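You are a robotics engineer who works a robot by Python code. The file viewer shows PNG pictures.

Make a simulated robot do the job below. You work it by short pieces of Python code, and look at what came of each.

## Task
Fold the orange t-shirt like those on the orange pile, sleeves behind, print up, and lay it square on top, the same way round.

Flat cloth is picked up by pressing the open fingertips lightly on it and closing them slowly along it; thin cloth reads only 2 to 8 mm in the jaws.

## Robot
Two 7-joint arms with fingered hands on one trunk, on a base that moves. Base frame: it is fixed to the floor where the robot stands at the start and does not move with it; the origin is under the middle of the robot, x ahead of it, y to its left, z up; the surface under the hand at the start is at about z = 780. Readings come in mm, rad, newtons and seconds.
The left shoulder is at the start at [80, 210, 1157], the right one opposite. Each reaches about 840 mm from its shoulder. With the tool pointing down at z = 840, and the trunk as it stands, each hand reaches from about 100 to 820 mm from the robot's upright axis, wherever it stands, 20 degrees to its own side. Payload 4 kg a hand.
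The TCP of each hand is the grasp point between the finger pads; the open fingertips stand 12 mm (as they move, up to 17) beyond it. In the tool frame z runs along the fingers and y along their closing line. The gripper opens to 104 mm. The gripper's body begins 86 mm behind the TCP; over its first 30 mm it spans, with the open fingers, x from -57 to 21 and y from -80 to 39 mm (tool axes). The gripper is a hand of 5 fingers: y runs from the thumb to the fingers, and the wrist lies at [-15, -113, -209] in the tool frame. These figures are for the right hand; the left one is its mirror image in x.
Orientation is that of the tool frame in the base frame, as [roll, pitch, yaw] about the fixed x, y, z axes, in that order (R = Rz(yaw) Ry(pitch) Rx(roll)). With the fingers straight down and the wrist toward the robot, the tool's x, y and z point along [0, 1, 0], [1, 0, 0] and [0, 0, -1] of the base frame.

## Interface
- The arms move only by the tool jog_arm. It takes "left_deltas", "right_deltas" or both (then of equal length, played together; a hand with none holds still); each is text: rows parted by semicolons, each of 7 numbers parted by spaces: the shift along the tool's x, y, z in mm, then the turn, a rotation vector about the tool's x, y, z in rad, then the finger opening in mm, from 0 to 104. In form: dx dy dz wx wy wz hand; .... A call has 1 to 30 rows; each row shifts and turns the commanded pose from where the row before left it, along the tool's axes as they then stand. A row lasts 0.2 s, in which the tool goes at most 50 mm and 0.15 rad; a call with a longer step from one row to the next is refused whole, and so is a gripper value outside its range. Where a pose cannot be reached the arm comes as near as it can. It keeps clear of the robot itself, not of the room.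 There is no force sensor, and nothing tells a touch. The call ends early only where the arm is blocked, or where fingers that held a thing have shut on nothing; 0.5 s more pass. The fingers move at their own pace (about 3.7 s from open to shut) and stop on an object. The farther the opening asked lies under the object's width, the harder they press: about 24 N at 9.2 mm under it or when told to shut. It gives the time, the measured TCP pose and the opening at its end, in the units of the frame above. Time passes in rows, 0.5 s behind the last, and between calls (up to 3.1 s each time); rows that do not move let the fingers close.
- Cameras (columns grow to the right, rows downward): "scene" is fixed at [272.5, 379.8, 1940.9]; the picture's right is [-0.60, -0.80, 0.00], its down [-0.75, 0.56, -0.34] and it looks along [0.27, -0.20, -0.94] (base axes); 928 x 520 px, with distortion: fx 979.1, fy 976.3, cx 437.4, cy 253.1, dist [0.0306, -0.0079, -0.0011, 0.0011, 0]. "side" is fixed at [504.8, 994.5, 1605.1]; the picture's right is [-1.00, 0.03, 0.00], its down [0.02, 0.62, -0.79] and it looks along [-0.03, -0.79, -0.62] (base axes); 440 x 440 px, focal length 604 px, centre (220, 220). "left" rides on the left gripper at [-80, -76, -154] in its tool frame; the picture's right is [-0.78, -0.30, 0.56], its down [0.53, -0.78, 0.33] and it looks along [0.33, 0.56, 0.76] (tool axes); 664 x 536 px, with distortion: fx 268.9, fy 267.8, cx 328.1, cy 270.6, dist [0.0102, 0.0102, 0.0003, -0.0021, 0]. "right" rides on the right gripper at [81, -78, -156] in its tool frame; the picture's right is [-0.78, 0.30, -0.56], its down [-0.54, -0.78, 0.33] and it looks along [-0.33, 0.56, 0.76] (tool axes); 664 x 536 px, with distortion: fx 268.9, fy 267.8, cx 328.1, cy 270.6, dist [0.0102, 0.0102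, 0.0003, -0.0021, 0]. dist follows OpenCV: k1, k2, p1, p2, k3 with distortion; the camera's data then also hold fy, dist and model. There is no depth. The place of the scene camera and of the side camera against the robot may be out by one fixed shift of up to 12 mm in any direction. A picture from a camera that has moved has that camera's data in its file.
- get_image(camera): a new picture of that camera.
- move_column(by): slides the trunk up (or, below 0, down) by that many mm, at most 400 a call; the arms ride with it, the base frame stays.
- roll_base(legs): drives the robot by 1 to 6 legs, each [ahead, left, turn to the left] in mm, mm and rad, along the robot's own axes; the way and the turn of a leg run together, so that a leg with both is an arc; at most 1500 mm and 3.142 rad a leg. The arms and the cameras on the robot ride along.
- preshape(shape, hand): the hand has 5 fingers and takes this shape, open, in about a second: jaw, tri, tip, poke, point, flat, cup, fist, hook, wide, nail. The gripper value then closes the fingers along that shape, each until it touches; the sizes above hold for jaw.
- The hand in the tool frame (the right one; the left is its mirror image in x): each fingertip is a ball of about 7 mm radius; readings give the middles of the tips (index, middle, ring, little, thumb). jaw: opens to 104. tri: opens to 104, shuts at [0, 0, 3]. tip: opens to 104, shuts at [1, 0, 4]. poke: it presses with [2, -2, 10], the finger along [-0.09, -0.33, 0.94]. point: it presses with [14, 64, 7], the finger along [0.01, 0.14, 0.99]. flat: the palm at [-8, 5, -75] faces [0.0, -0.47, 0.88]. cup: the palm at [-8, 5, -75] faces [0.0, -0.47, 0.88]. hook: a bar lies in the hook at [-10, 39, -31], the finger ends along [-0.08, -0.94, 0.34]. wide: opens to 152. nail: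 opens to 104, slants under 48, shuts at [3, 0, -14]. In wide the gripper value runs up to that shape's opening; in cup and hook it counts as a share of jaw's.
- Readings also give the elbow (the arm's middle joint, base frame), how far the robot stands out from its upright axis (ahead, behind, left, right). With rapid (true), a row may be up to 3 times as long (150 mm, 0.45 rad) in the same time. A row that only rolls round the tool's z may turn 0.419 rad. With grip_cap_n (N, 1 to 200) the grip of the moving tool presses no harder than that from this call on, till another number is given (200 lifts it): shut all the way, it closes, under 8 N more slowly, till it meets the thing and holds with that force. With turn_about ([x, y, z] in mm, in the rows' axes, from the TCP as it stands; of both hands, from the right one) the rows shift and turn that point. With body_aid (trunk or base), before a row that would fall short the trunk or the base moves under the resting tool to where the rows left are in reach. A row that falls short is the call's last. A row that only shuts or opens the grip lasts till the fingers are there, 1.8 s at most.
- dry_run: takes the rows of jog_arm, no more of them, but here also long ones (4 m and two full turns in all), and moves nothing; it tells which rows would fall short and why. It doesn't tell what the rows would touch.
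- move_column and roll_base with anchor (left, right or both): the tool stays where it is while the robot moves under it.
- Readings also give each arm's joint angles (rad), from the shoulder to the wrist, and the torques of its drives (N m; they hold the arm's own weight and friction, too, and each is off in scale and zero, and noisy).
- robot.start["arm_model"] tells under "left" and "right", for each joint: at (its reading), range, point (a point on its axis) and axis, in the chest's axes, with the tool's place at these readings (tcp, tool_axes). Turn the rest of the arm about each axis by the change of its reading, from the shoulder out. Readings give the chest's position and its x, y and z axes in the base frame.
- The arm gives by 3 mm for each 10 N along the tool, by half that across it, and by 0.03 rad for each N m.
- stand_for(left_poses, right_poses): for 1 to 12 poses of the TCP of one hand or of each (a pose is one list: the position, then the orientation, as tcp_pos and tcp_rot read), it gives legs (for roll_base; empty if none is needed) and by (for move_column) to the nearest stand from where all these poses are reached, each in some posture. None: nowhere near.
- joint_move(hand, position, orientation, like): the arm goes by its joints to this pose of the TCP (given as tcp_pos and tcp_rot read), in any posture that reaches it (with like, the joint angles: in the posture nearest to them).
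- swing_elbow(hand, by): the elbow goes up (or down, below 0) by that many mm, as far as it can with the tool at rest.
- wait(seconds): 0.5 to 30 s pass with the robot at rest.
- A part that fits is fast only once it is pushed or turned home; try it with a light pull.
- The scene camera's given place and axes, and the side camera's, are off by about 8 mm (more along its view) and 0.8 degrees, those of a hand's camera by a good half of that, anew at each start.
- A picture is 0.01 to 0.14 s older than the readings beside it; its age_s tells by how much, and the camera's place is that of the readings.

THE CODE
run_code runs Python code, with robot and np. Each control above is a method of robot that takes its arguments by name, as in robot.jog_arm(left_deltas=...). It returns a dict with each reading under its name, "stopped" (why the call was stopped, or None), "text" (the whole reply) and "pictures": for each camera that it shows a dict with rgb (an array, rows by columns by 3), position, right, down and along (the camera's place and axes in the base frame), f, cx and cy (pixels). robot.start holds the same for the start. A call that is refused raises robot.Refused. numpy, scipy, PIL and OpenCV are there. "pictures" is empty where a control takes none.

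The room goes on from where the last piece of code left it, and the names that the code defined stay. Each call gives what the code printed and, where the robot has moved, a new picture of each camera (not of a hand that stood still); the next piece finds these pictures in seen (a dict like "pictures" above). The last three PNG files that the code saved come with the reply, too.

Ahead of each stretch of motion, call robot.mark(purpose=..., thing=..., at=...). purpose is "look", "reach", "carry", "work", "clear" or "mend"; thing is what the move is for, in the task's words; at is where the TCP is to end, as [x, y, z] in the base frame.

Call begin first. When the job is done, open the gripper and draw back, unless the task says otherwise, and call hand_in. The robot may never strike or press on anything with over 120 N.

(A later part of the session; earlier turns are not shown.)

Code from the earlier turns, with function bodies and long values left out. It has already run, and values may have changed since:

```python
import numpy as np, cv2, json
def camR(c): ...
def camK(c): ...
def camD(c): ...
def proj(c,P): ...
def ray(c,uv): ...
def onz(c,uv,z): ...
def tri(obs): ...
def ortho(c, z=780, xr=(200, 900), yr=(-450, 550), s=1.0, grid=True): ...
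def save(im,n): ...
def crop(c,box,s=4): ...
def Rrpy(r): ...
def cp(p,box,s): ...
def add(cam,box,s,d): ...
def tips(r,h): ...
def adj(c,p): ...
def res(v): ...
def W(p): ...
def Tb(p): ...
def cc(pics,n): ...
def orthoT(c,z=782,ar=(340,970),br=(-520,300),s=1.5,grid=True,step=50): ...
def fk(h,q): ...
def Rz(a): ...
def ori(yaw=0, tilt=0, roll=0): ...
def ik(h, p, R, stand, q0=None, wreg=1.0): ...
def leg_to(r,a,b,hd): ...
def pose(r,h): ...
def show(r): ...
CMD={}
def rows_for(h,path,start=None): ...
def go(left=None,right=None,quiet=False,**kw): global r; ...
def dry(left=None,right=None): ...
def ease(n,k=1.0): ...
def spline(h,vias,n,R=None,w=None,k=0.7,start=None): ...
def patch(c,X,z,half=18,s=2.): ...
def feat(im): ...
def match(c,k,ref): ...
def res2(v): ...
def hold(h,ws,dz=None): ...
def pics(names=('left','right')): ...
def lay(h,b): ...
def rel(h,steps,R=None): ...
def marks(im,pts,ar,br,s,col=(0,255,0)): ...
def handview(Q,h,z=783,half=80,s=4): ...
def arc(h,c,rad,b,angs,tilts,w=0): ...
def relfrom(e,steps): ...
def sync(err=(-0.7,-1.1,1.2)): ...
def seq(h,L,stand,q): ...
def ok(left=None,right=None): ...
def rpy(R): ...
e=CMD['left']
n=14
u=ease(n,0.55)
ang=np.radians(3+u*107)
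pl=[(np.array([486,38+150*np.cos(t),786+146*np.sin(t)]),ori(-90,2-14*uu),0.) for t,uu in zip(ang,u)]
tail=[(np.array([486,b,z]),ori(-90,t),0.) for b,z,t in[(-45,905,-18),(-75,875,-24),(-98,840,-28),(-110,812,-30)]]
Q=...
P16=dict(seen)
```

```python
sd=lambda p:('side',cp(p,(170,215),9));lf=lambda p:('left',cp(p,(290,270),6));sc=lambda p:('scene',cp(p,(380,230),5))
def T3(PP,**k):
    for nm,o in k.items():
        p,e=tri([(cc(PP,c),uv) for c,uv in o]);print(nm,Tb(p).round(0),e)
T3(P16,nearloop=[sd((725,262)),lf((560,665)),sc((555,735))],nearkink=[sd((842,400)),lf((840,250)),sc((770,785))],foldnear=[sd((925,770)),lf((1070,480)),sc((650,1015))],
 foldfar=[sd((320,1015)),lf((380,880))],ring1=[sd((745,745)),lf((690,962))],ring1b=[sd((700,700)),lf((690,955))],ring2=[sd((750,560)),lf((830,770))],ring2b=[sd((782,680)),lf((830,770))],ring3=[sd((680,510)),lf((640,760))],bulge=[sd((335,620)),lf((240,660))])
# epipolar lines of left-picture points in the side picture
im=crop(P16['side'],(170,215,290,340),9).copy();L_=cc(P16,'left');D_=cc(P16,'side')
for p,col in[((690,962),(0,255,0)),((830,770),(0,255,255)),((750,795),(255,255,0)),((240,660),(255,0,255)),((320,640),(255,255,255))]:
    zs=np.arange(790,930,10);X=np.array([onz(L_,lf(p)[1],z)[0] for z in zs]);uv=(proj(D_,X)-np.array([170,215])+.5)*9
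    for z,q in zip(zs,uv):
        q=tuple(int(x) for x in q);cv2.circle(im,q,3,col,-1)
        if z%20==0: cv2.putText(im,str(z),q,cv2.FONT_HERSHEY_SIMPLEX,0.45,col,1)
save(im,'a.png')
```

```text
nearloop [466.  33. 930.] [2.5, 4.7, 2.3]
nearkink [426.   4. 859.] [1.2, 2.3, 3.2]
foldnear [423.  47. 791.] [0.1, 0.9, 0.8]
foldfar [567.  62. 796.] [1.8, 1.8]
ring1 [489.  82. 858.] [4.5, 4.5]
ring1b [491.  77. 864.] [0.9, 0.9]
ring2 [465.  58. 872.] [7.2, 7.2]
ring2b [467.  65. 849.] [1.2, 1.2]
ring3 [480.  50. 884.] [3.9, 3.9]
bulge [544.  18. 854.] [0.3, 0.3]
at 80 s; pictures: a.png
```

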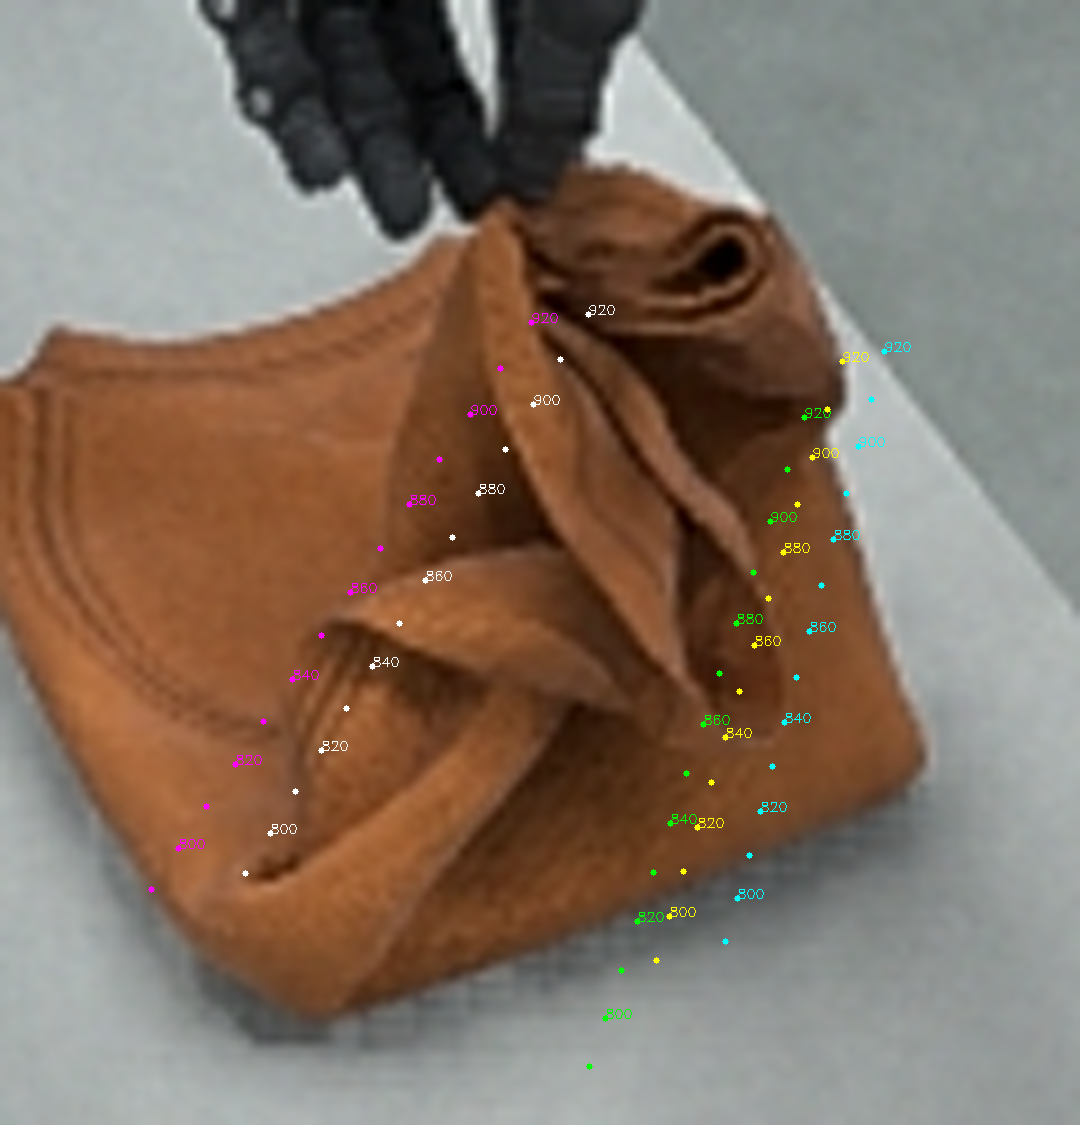

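```python
pl=spline('left',[(500,40,934),(535,95,926)],9,ori(-90,0),k=0.7)
if ok(pl):
    robot.mark(purpose='mend',thing='lay the hem of the orange t-shirt back to spread its flopped corners',at=W((486,188,797)).tolist())
    go(pl)
    Q=pics(('left','right','scene','side'))
    save(crop(Q['side'],(160,220,310,380),7),'a.png')
    save(crop(Q['right'],(200,20,420,250),4),'b.png')
    save(crop(Q['left'],(280,230,520,480),4),'c.png')
```

```text
t 82.6 stopped None base [74.4 42. ] -0.1 chest z 1153.6
left [534.   94.1 926.7] w 1.9  err [-1.  -0.9  0.7] [ 0.3 -0.4 -0.1] elbow [ 376.  453. 1175.]
   q [0.675, 1.635, -1.691, 1.585, 2.094, -0.967, -0.843] tau [-0.53, 8.63, 6.52, -0.07, 0.48, 0.52, 0.04]
   tips [[-6.5, 0.0, -0.2], [11.4, 5.0, 1.4], [26.8, 2.5, -0.1], [42.1, 4.5, -12.8], [0.2, 10.8, -5.3]] z [926.9 925.4 927.  939.8 931.9]
right [ 500.2 -330.3  960. ] w 58.8  err [ 0.2 -0.3  0. ] [-0.2  0.1 -0.2] elbow [ 204. -464. 1121.]
   q [1.339, 1.475, -1.363, 1.428, 1.981, -1.607, -1.265] tau [0.56, 10.99, 3.45, 0.33, 0.79, 0.03, 0.18]
   tips [[5.6, 37.5, 4.3], [-11.0, 37.2, 4.2], [-27.8, 37.2, 0.4], [-43.1, 40.0, -13.3], [0.2, -38.0, 3.8]] z [952.3 952.4 956.2 969.5 959.7]
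at 83 s; pictures: scene, left, side, a.png, b.png, c.png
```

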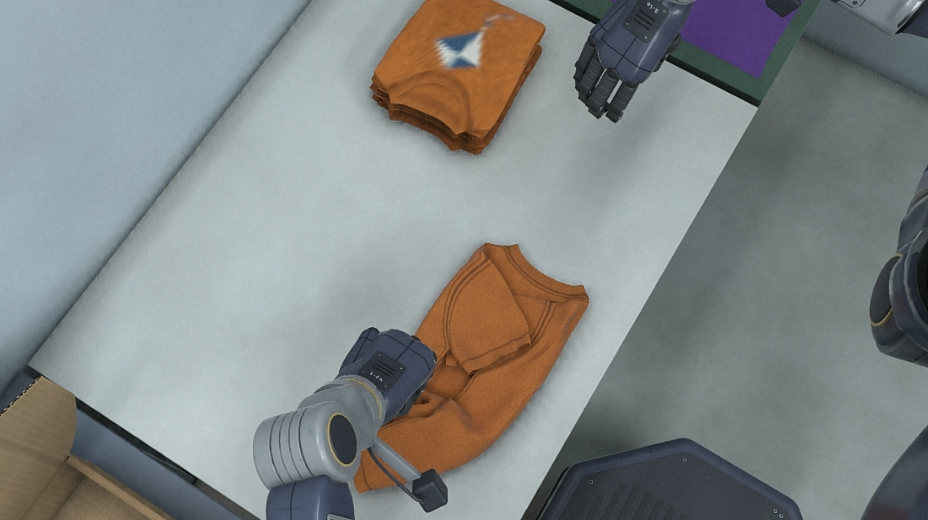

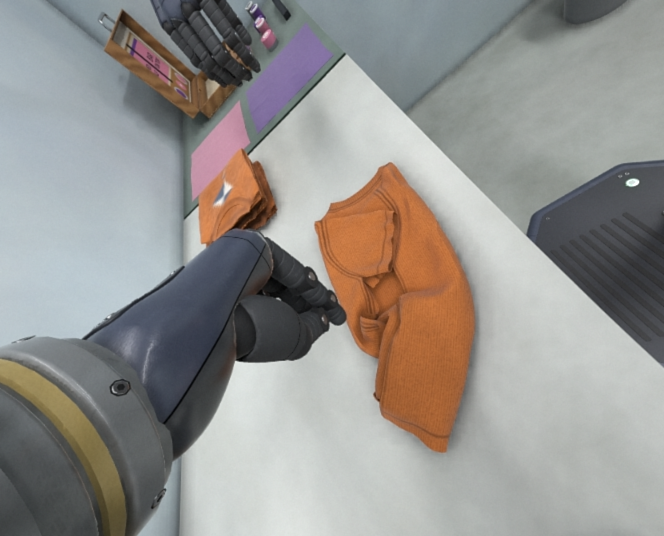

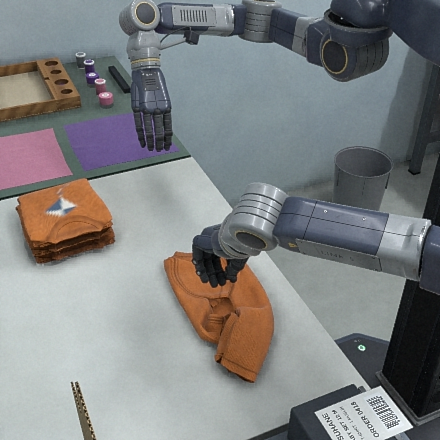

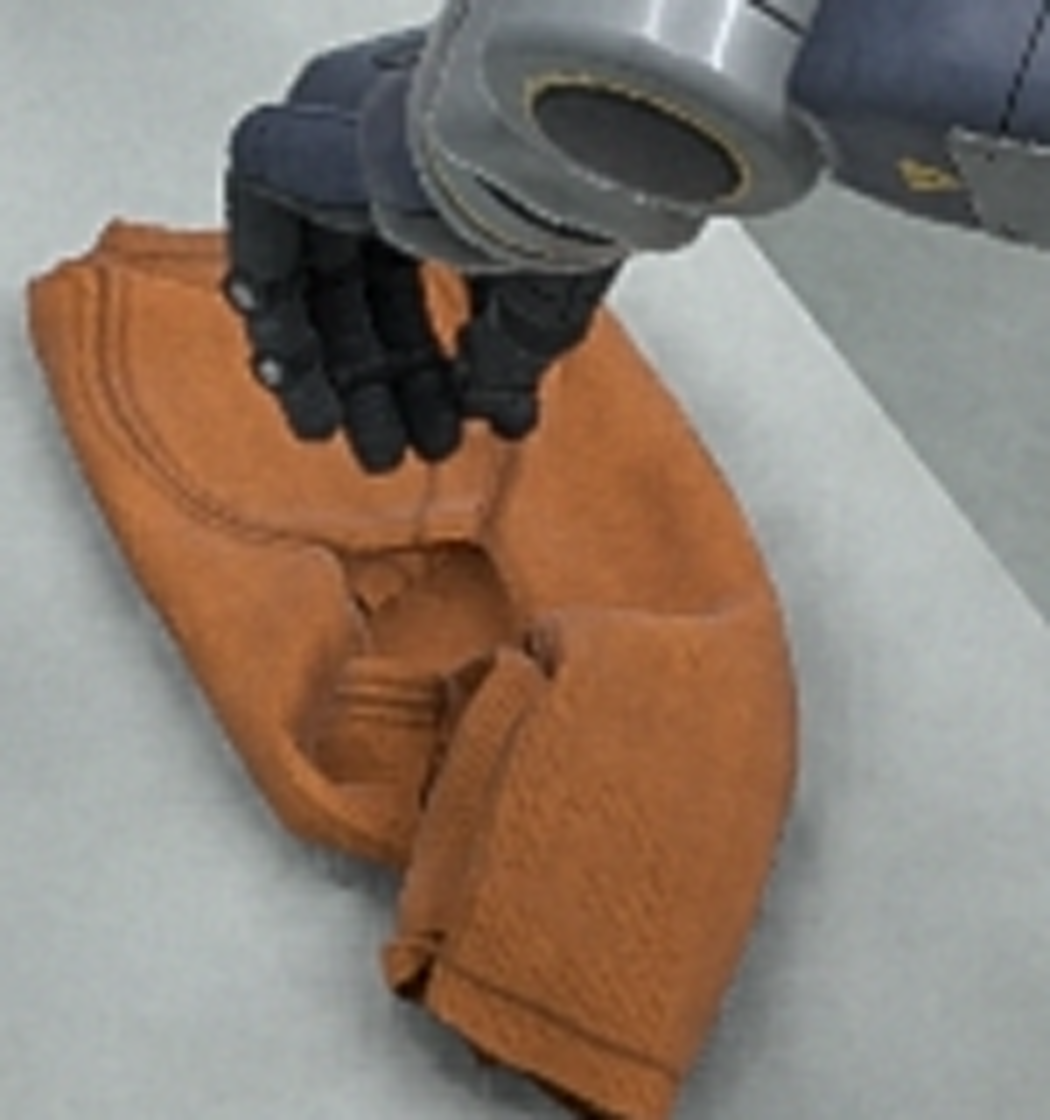

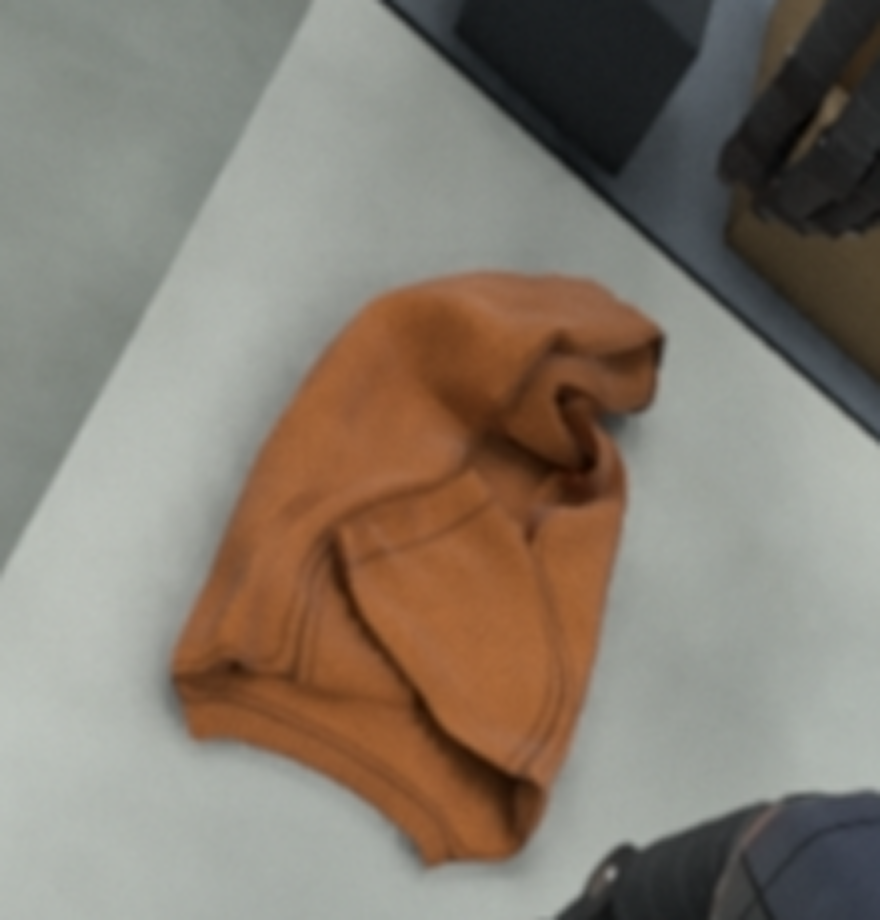

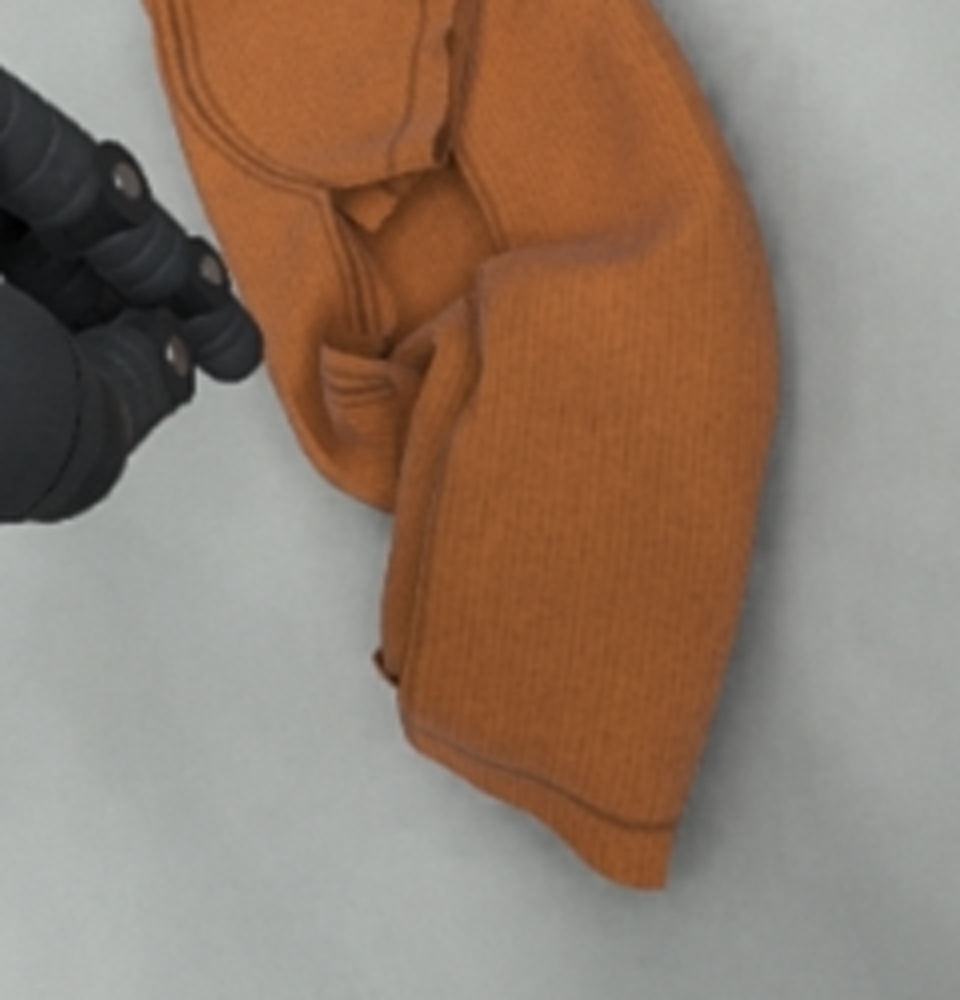

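```python
P17=dict(Q)
save(orthoT(cc(P17,'left'),z=795,ar=(390,660),br=(-180,260),s=3,step=20),'a.png')
save(orthoT(cc(P17,'side'),z=795,ar=(390,660),br=(-180,260),s=3,step=20),'b.png')
save(crop(P17['side'],(185,285,285,395),10),'c.png')
```

```text
at 83 s; pictures: a.png, b.png, c.png
```

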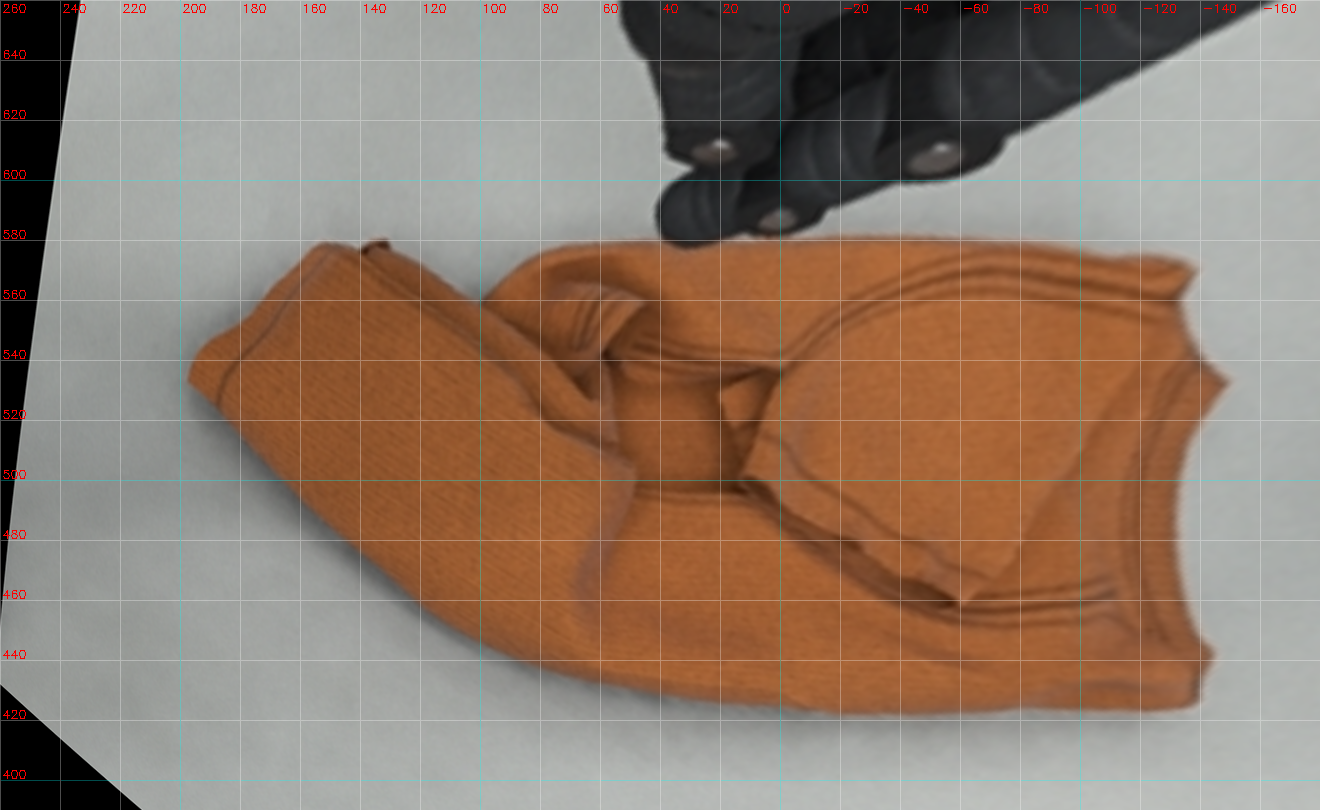

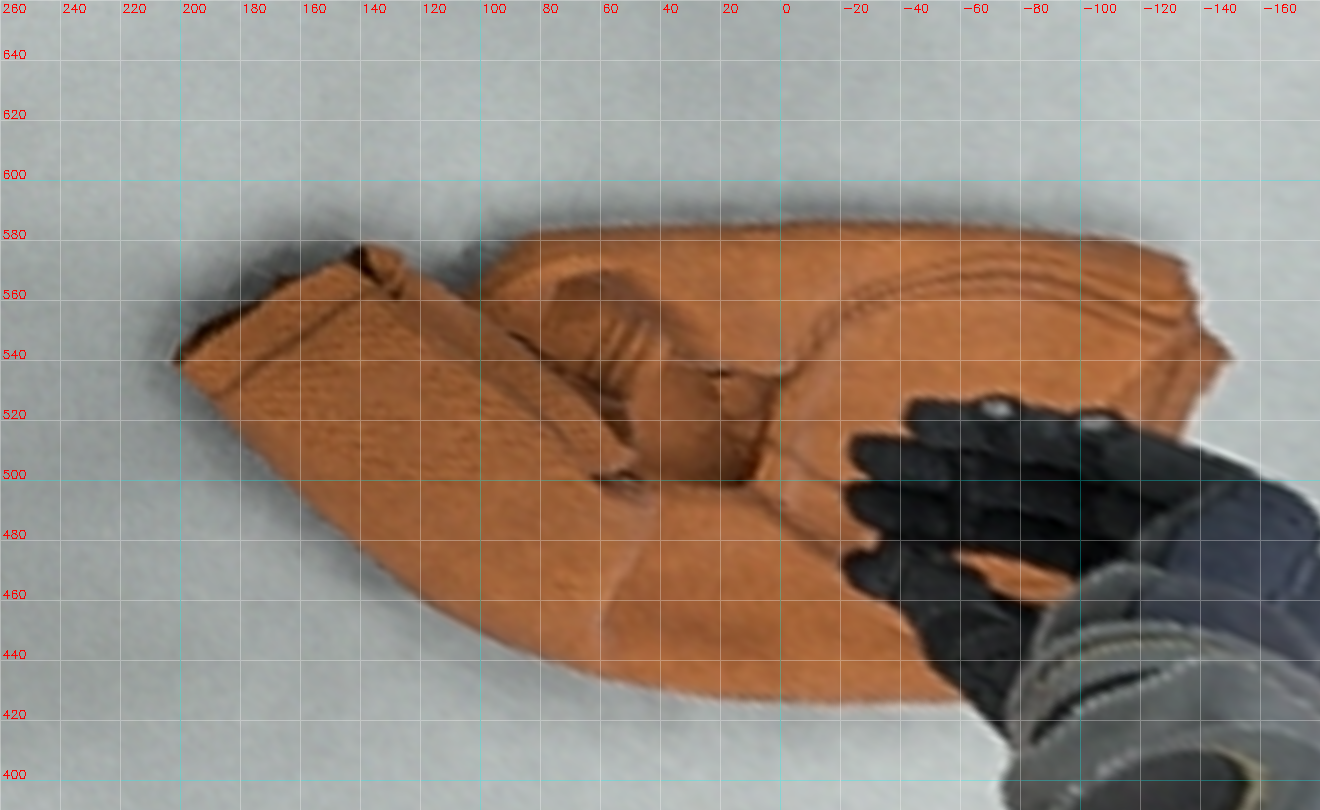

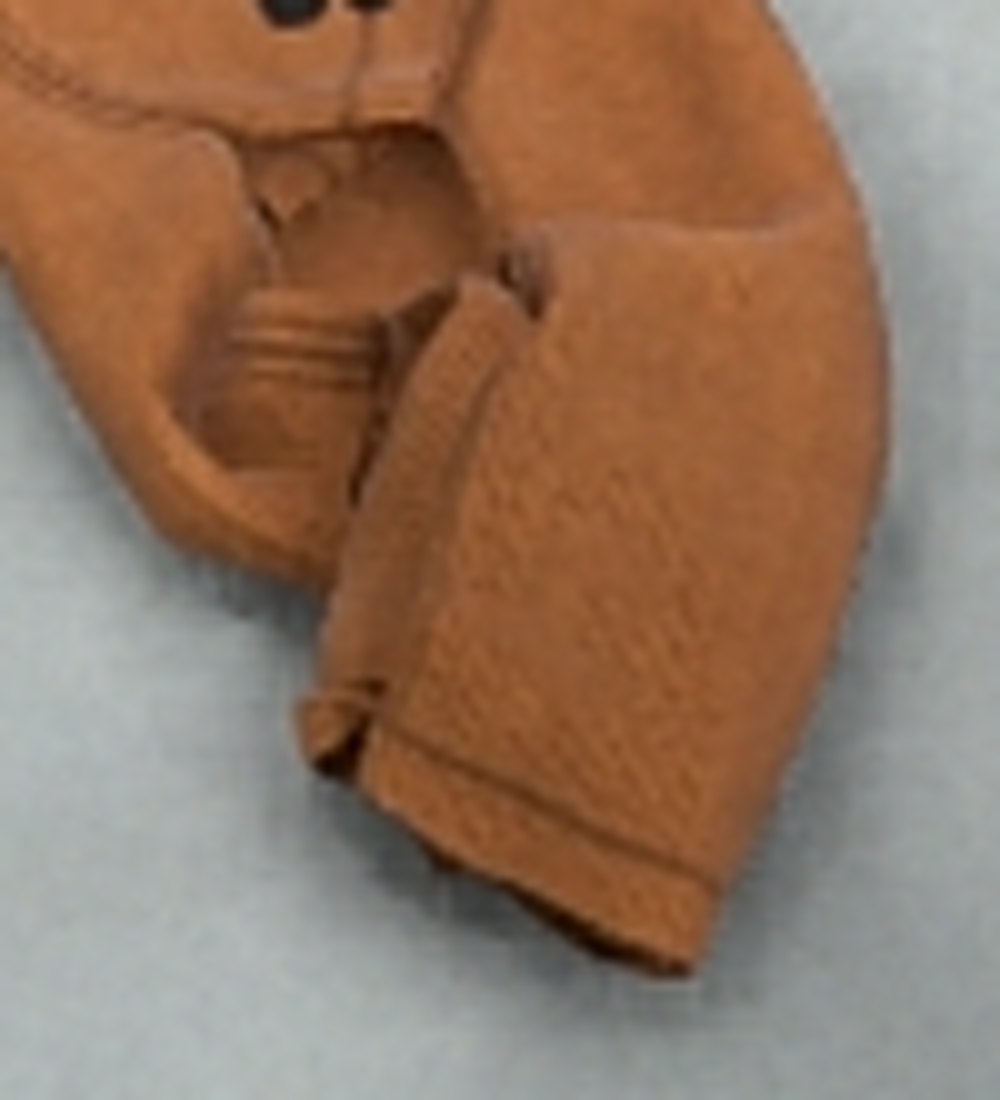

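```python
T3(P17,nearcorner=[('side',cp((690,975),(185,285),10)),('left',cp((665,888),(280,230),4))],ctr=[('side',cp((310,715),(185,285),10)),('left',cp((378,655),(280,230),4))])
pl=spline('left',[(531,150,880),(529.5,177,815)],9,ori(-45,1.5),27,k=0.7)
if ok(pl):
    robot.mark(purpose='mend',thing='near hem corner of the orange t-shirt',at=W((529,176,793)).tolist())
    go(pl)
    Q=pics(('left','side'))
    save(handview(Q,'left',793,100,4),'a.png')
    save(crop(Q['left'],(250,180,520,450),4),'b.png')
```

```text
nearcorner [536. 198. 787.] [0.7, 0.7]
ctr [576. 133. 800.] [0.4, 0.4]
t 85.3 stopped None base [74.4 42. ] -0.1 chest z 1157.0
left [528.7 176.4 815.5] w 27.1  err [-0.8 -0.6  0.5] [-0.1 -0.5  0.1] elbow [ 325.  498. 1174.]
   q [0.911, 1.593, -2.135, 1.862, 1.051, -0.379, 0.497] tau [-0.57, 7.84, 5.67, 0.89, -0.22, 0.73, 0.03]
   tips [[-5.9, 19.8, 3.8], [11.0, 21.5, 3.8], [28.2, 20.8, 0.0], [42.2, 23.7, -12.2], [-0.1, -21.5, 4.0]] z [812.3 812.5 816.3 828.7 810.8]
right [ 500.1 -329.9  960. ] w 58.8  err [0.1 0.1 0. ] [-0.2  0.1 -0.2] elbow [ 204. -464. 1122.]
   q [1.339, 1.468, -1.368, 1.428, 1.976, -1.602, -1.269] tau [0.38, 11.7, 3.62, 0.09, 0.82, -0.03, 0.22]
   tips [[5.6, 37.5, 4.3], [-11.0, 37.2, 4.2], [-27.8, 37.2, 0.4], [-43.1, 40.0, -13.3], [0.2, -38.0, 3.8]] z [952.3 952.4 956.2 969.5 959.7]
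at 85 s; pictures: scene, left, side, a.png, b.png
```

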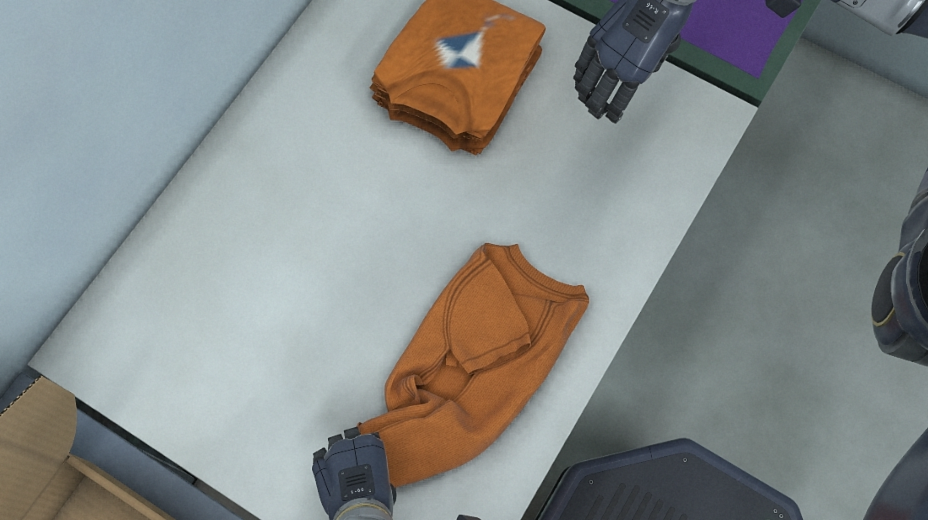

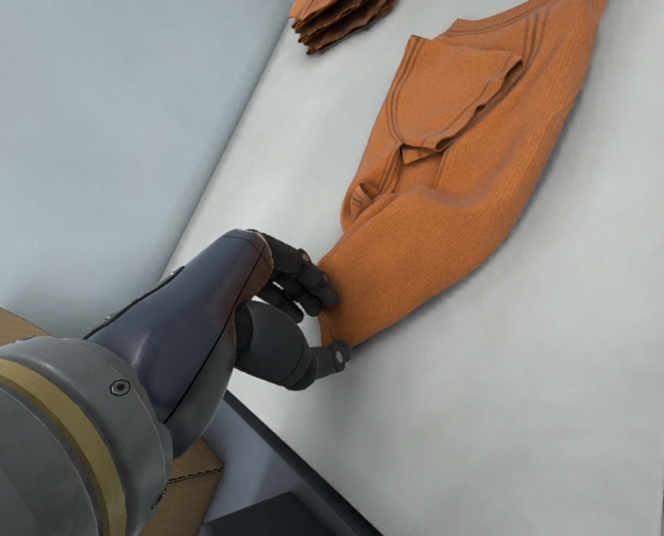

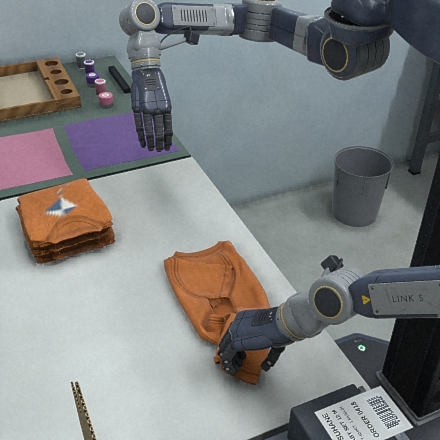

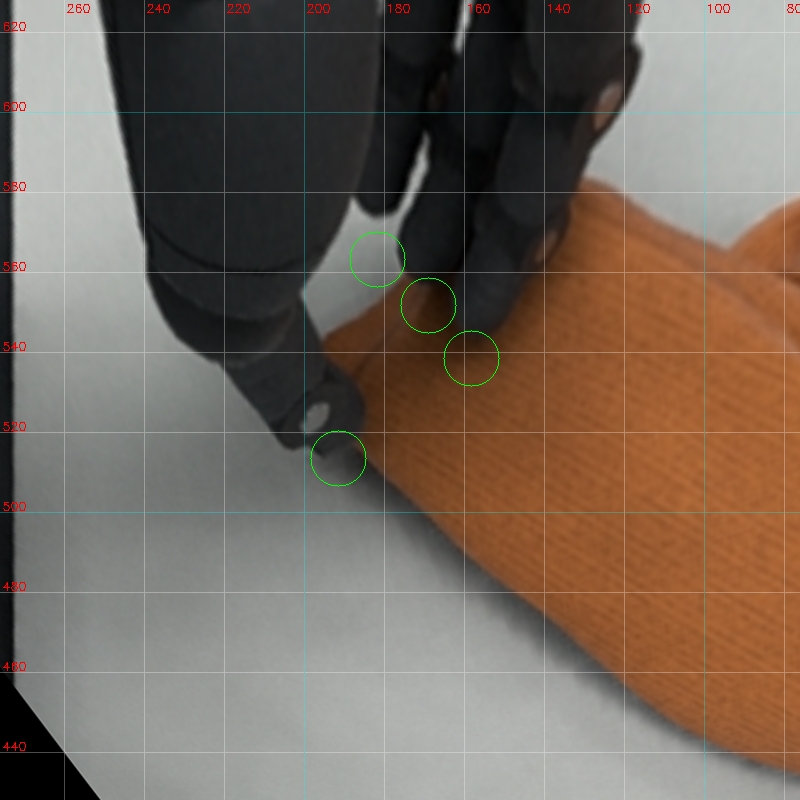

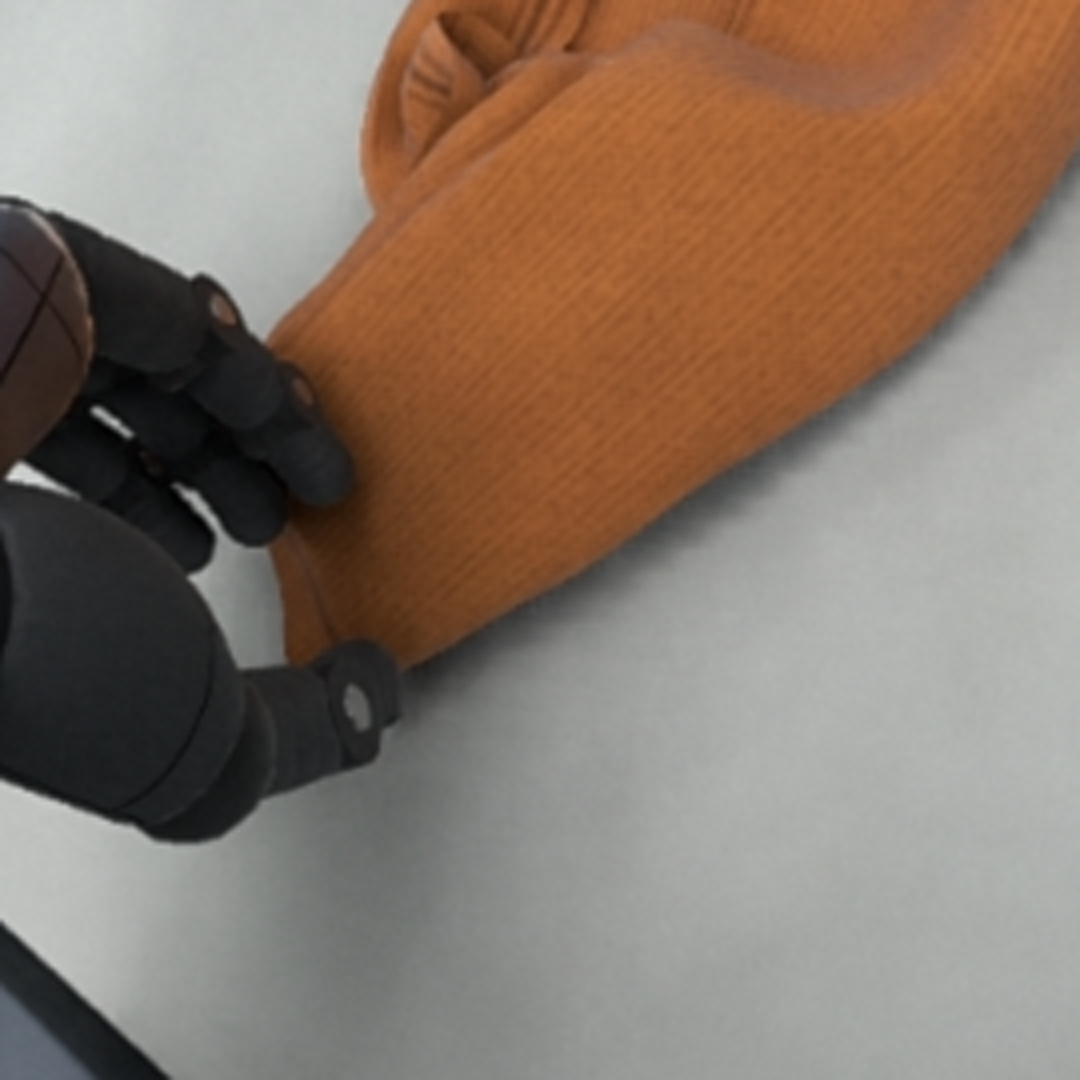

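```python
def closing(h,ws,shift=0.,dz=0.):
    e=CMD[h];y=e[1][:,1].copy();y[2]=0;y/=np.linalg.norm(y);n=len(ws)
    return [(e[0]+y*shift*min(1,(i+1)/(n-2))+np.array([0,0,dz*(i+1)/n]),e[1],float(w)) for i,w in enumerate(ws)]
go(spline('left',[(528,176,792)],4,ori(-45,0)))
go(closing('left',[23,19,16,13,10,0,0],7),grip_cap_n=10)
Q=pics(('left','side'))
save(crop(Q['left'],(250,180,520,450),4),'b.png')
```

```text
t 86.6 stopped None base [74.4 42.1] -0.1 chest z 1157.3
left [528.7 173.8 798.4] w 26.9  err [ 0.7 -2.2  6.4] [-0.6 -0.8 -0.1] elbow [ 331.  495. 1160.]
   q [0.888, 1.545, -2.152, 1.82, 1.026, -0.386, 0.494] tau [0.12, 5.97, -0.14, 0.75, 0.08, -0.67, -0.13]
   tips [[-6.2, 18.8, 3.5], [10.1, 20.0, 3.9], [28.2, 20.8, 0.0], [42.2, 23.7, -12.2], [-0.1, -21.5, 4.0]] z [795.2 794.9 798.8 811.1 794. ]
right [ 499.7 -330.3  959.9] w 58.8  err [-0.3 -0.3 -0.1] [-0.2  0.1 -0.2] elbow [ 204. -464. 1123.]
   q [1.339, 1.468, -1.37, 1.426, 1.974, -1.6, -1.271] tau [0.21, 10.97, 3.4, -0.14, 0.81, 0.01, 0.18]
   tips [[5.6, 37.5, 4.3], [-11.0, 37.2, 4.2], [-27.8, 37.2, 0.4], [-43.1, 40.0, -13.3], [0.2, -38.0, 3.8]] z [952.2 952.3 956.1 969.4 959.6]
t 88.7 stopped None base [74.3 42. ] -0.1 chest z 1157.2
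left [533.6 168.9 797.7] w 14.4  err [ 0.6 -2.1  5.7] [-0.5 -0.6 -0.1] elbow [ 338.  490. 1160.]
   q [0.862, 1.543, -2.147, 1.803, 1.04, -0.393, 0.494] tau [-0.21, 6.99, 1.21, 0.58, 0.04, -0.42, -0.13]
   tips [[-6.5, 10.2, 2.2], [11.2, 13.0, 2.2], [26.8, 11.3, 0.5], [43.1, 11.6, -11.7], [-1.5, -6.2, 2.2]] z [795.6 795.7 797.4 809.6 795.4]
right [ 499.8 -330.3  960.1] w 58.8  err [-0.2 -0.3  0.1] [-0.2  0.1 -0.2] elbow [ 204. -464. 1123.]
   q [1.339, 1.468, -1.37, 1.426, 1.976, -1.602, -1.269] tau [0.45, 11.23, 3.55, 0.18, 0.79, 0.03, 0.17]
   tips [[5.6, 37.5, 4.3], [-11.0, 37.2, 4.2], [-27.8, 37.2, 0.4], [-43.1, 40.0, -13.3], [0.2, -38.0, 3.8]] z [952.4 952.5 956.3 969.6 959.8]
at 89 s; pictures: scene, left, side, b.png
```

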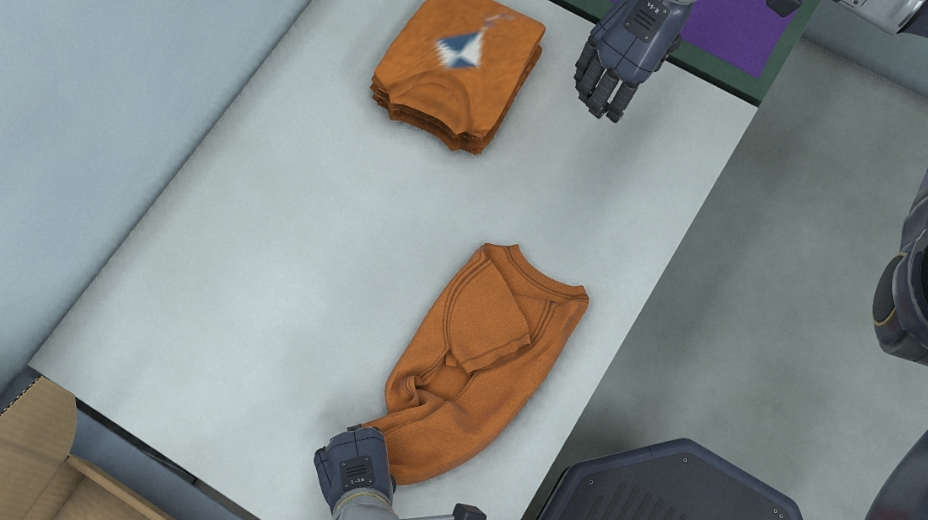

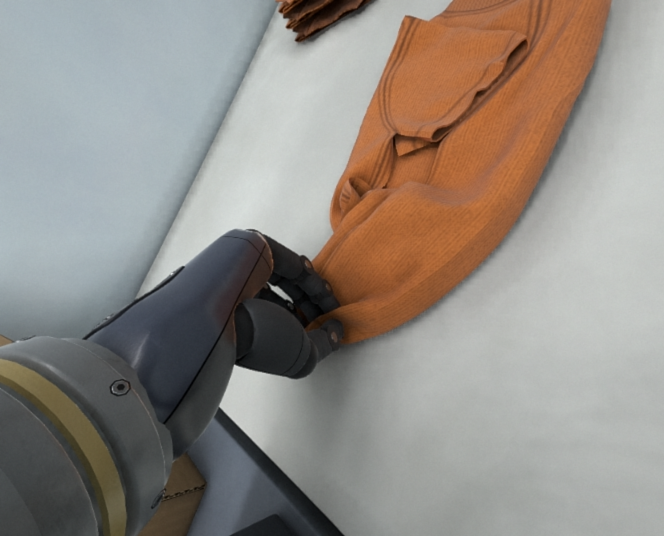

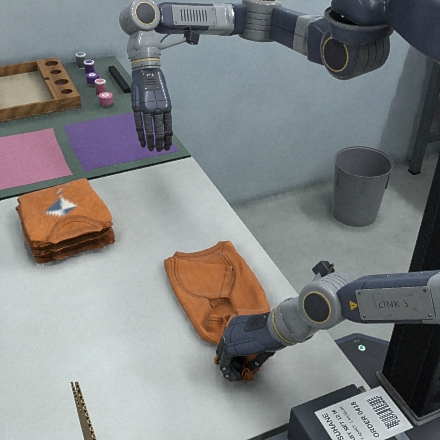

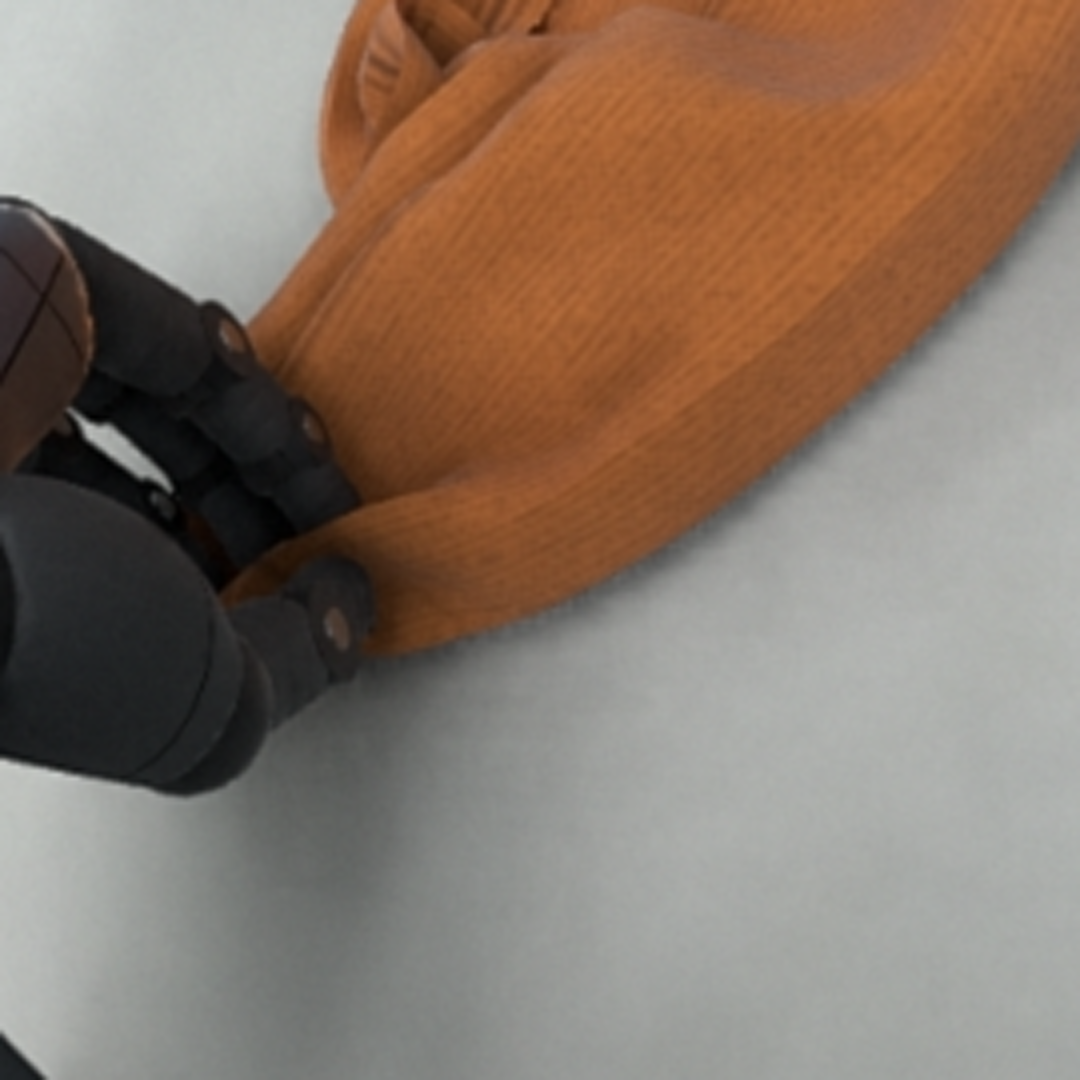

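```python
pl=spline('left',[(525,174,825),(480,186,858),(420,185,865)],12,ori(-8,0),k=0.6)
if ok(pl):
    robot.mark(purpose='mend',thing='spread the hem of the orange t-shirt again',at=W((420,185,865)).tolist())
    go(pl)
    Q=pics(('left','right','scene','side'))
    save(crop(Q['side'],(180,270,340,420),7),'a.png')
    save(orthoT(cc(Q,'scene'),z=790,ar=(380,710),br=(-220,280),s=2.4),'b.png')
    save(crop(Q['left'],(270,130,600,430),4),'c.png')
```

```text
t 91.6 stopped None base [74.4 42. ] -0.1 chest z 1157.3
left [419.3 184.7 865.2] w 7.9  err [-0.7 -0.3  0.2] [-0.2 -0.6 -0.2] elbow [ 280.  516. 1089.]
   q [1.07, 1.312, -2.012, 2.417, 0.422, -1.332, 1.395] tau [-0.76, 6.05, 4.21, 2.05, -0.78, 0.13, 0.0]
   tips [[-6.4, 8.5, 2.9], [11.2, 11.5, 2.2], [26.8, 6.2, 0.3], [42.0, 8.3, -11.9], [1.0, -5.7, 0.7]] z [862.4 863.1 864.9 877.1 864.4]
right [ 500.2 -330.   960. ] w 58.8  err [ 0.2 -0.   0. ] [-0.2  0.1 -0.2] elbow [ 204. -464. 1123.]
   q [1.339, 1.468, -1.37, 1.426, 1.976, -1.602, -1.269] tau [0.59, 11.35, 3.53, 0.27, 0.79, 0.05, 0.18]
   tips [[5.6, 37.5, 4.3], [-11.0, 37.2, 4.2], [-27.8, 37.2, 0.4], [-43.1, 40.0, -13.3], [0.2, -38.0, 3.8]] z [952.3 952.4 956.2 969.5 959.7]
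at 92 s; pictures: scene, left, side, a.png, b.png, c.png
```

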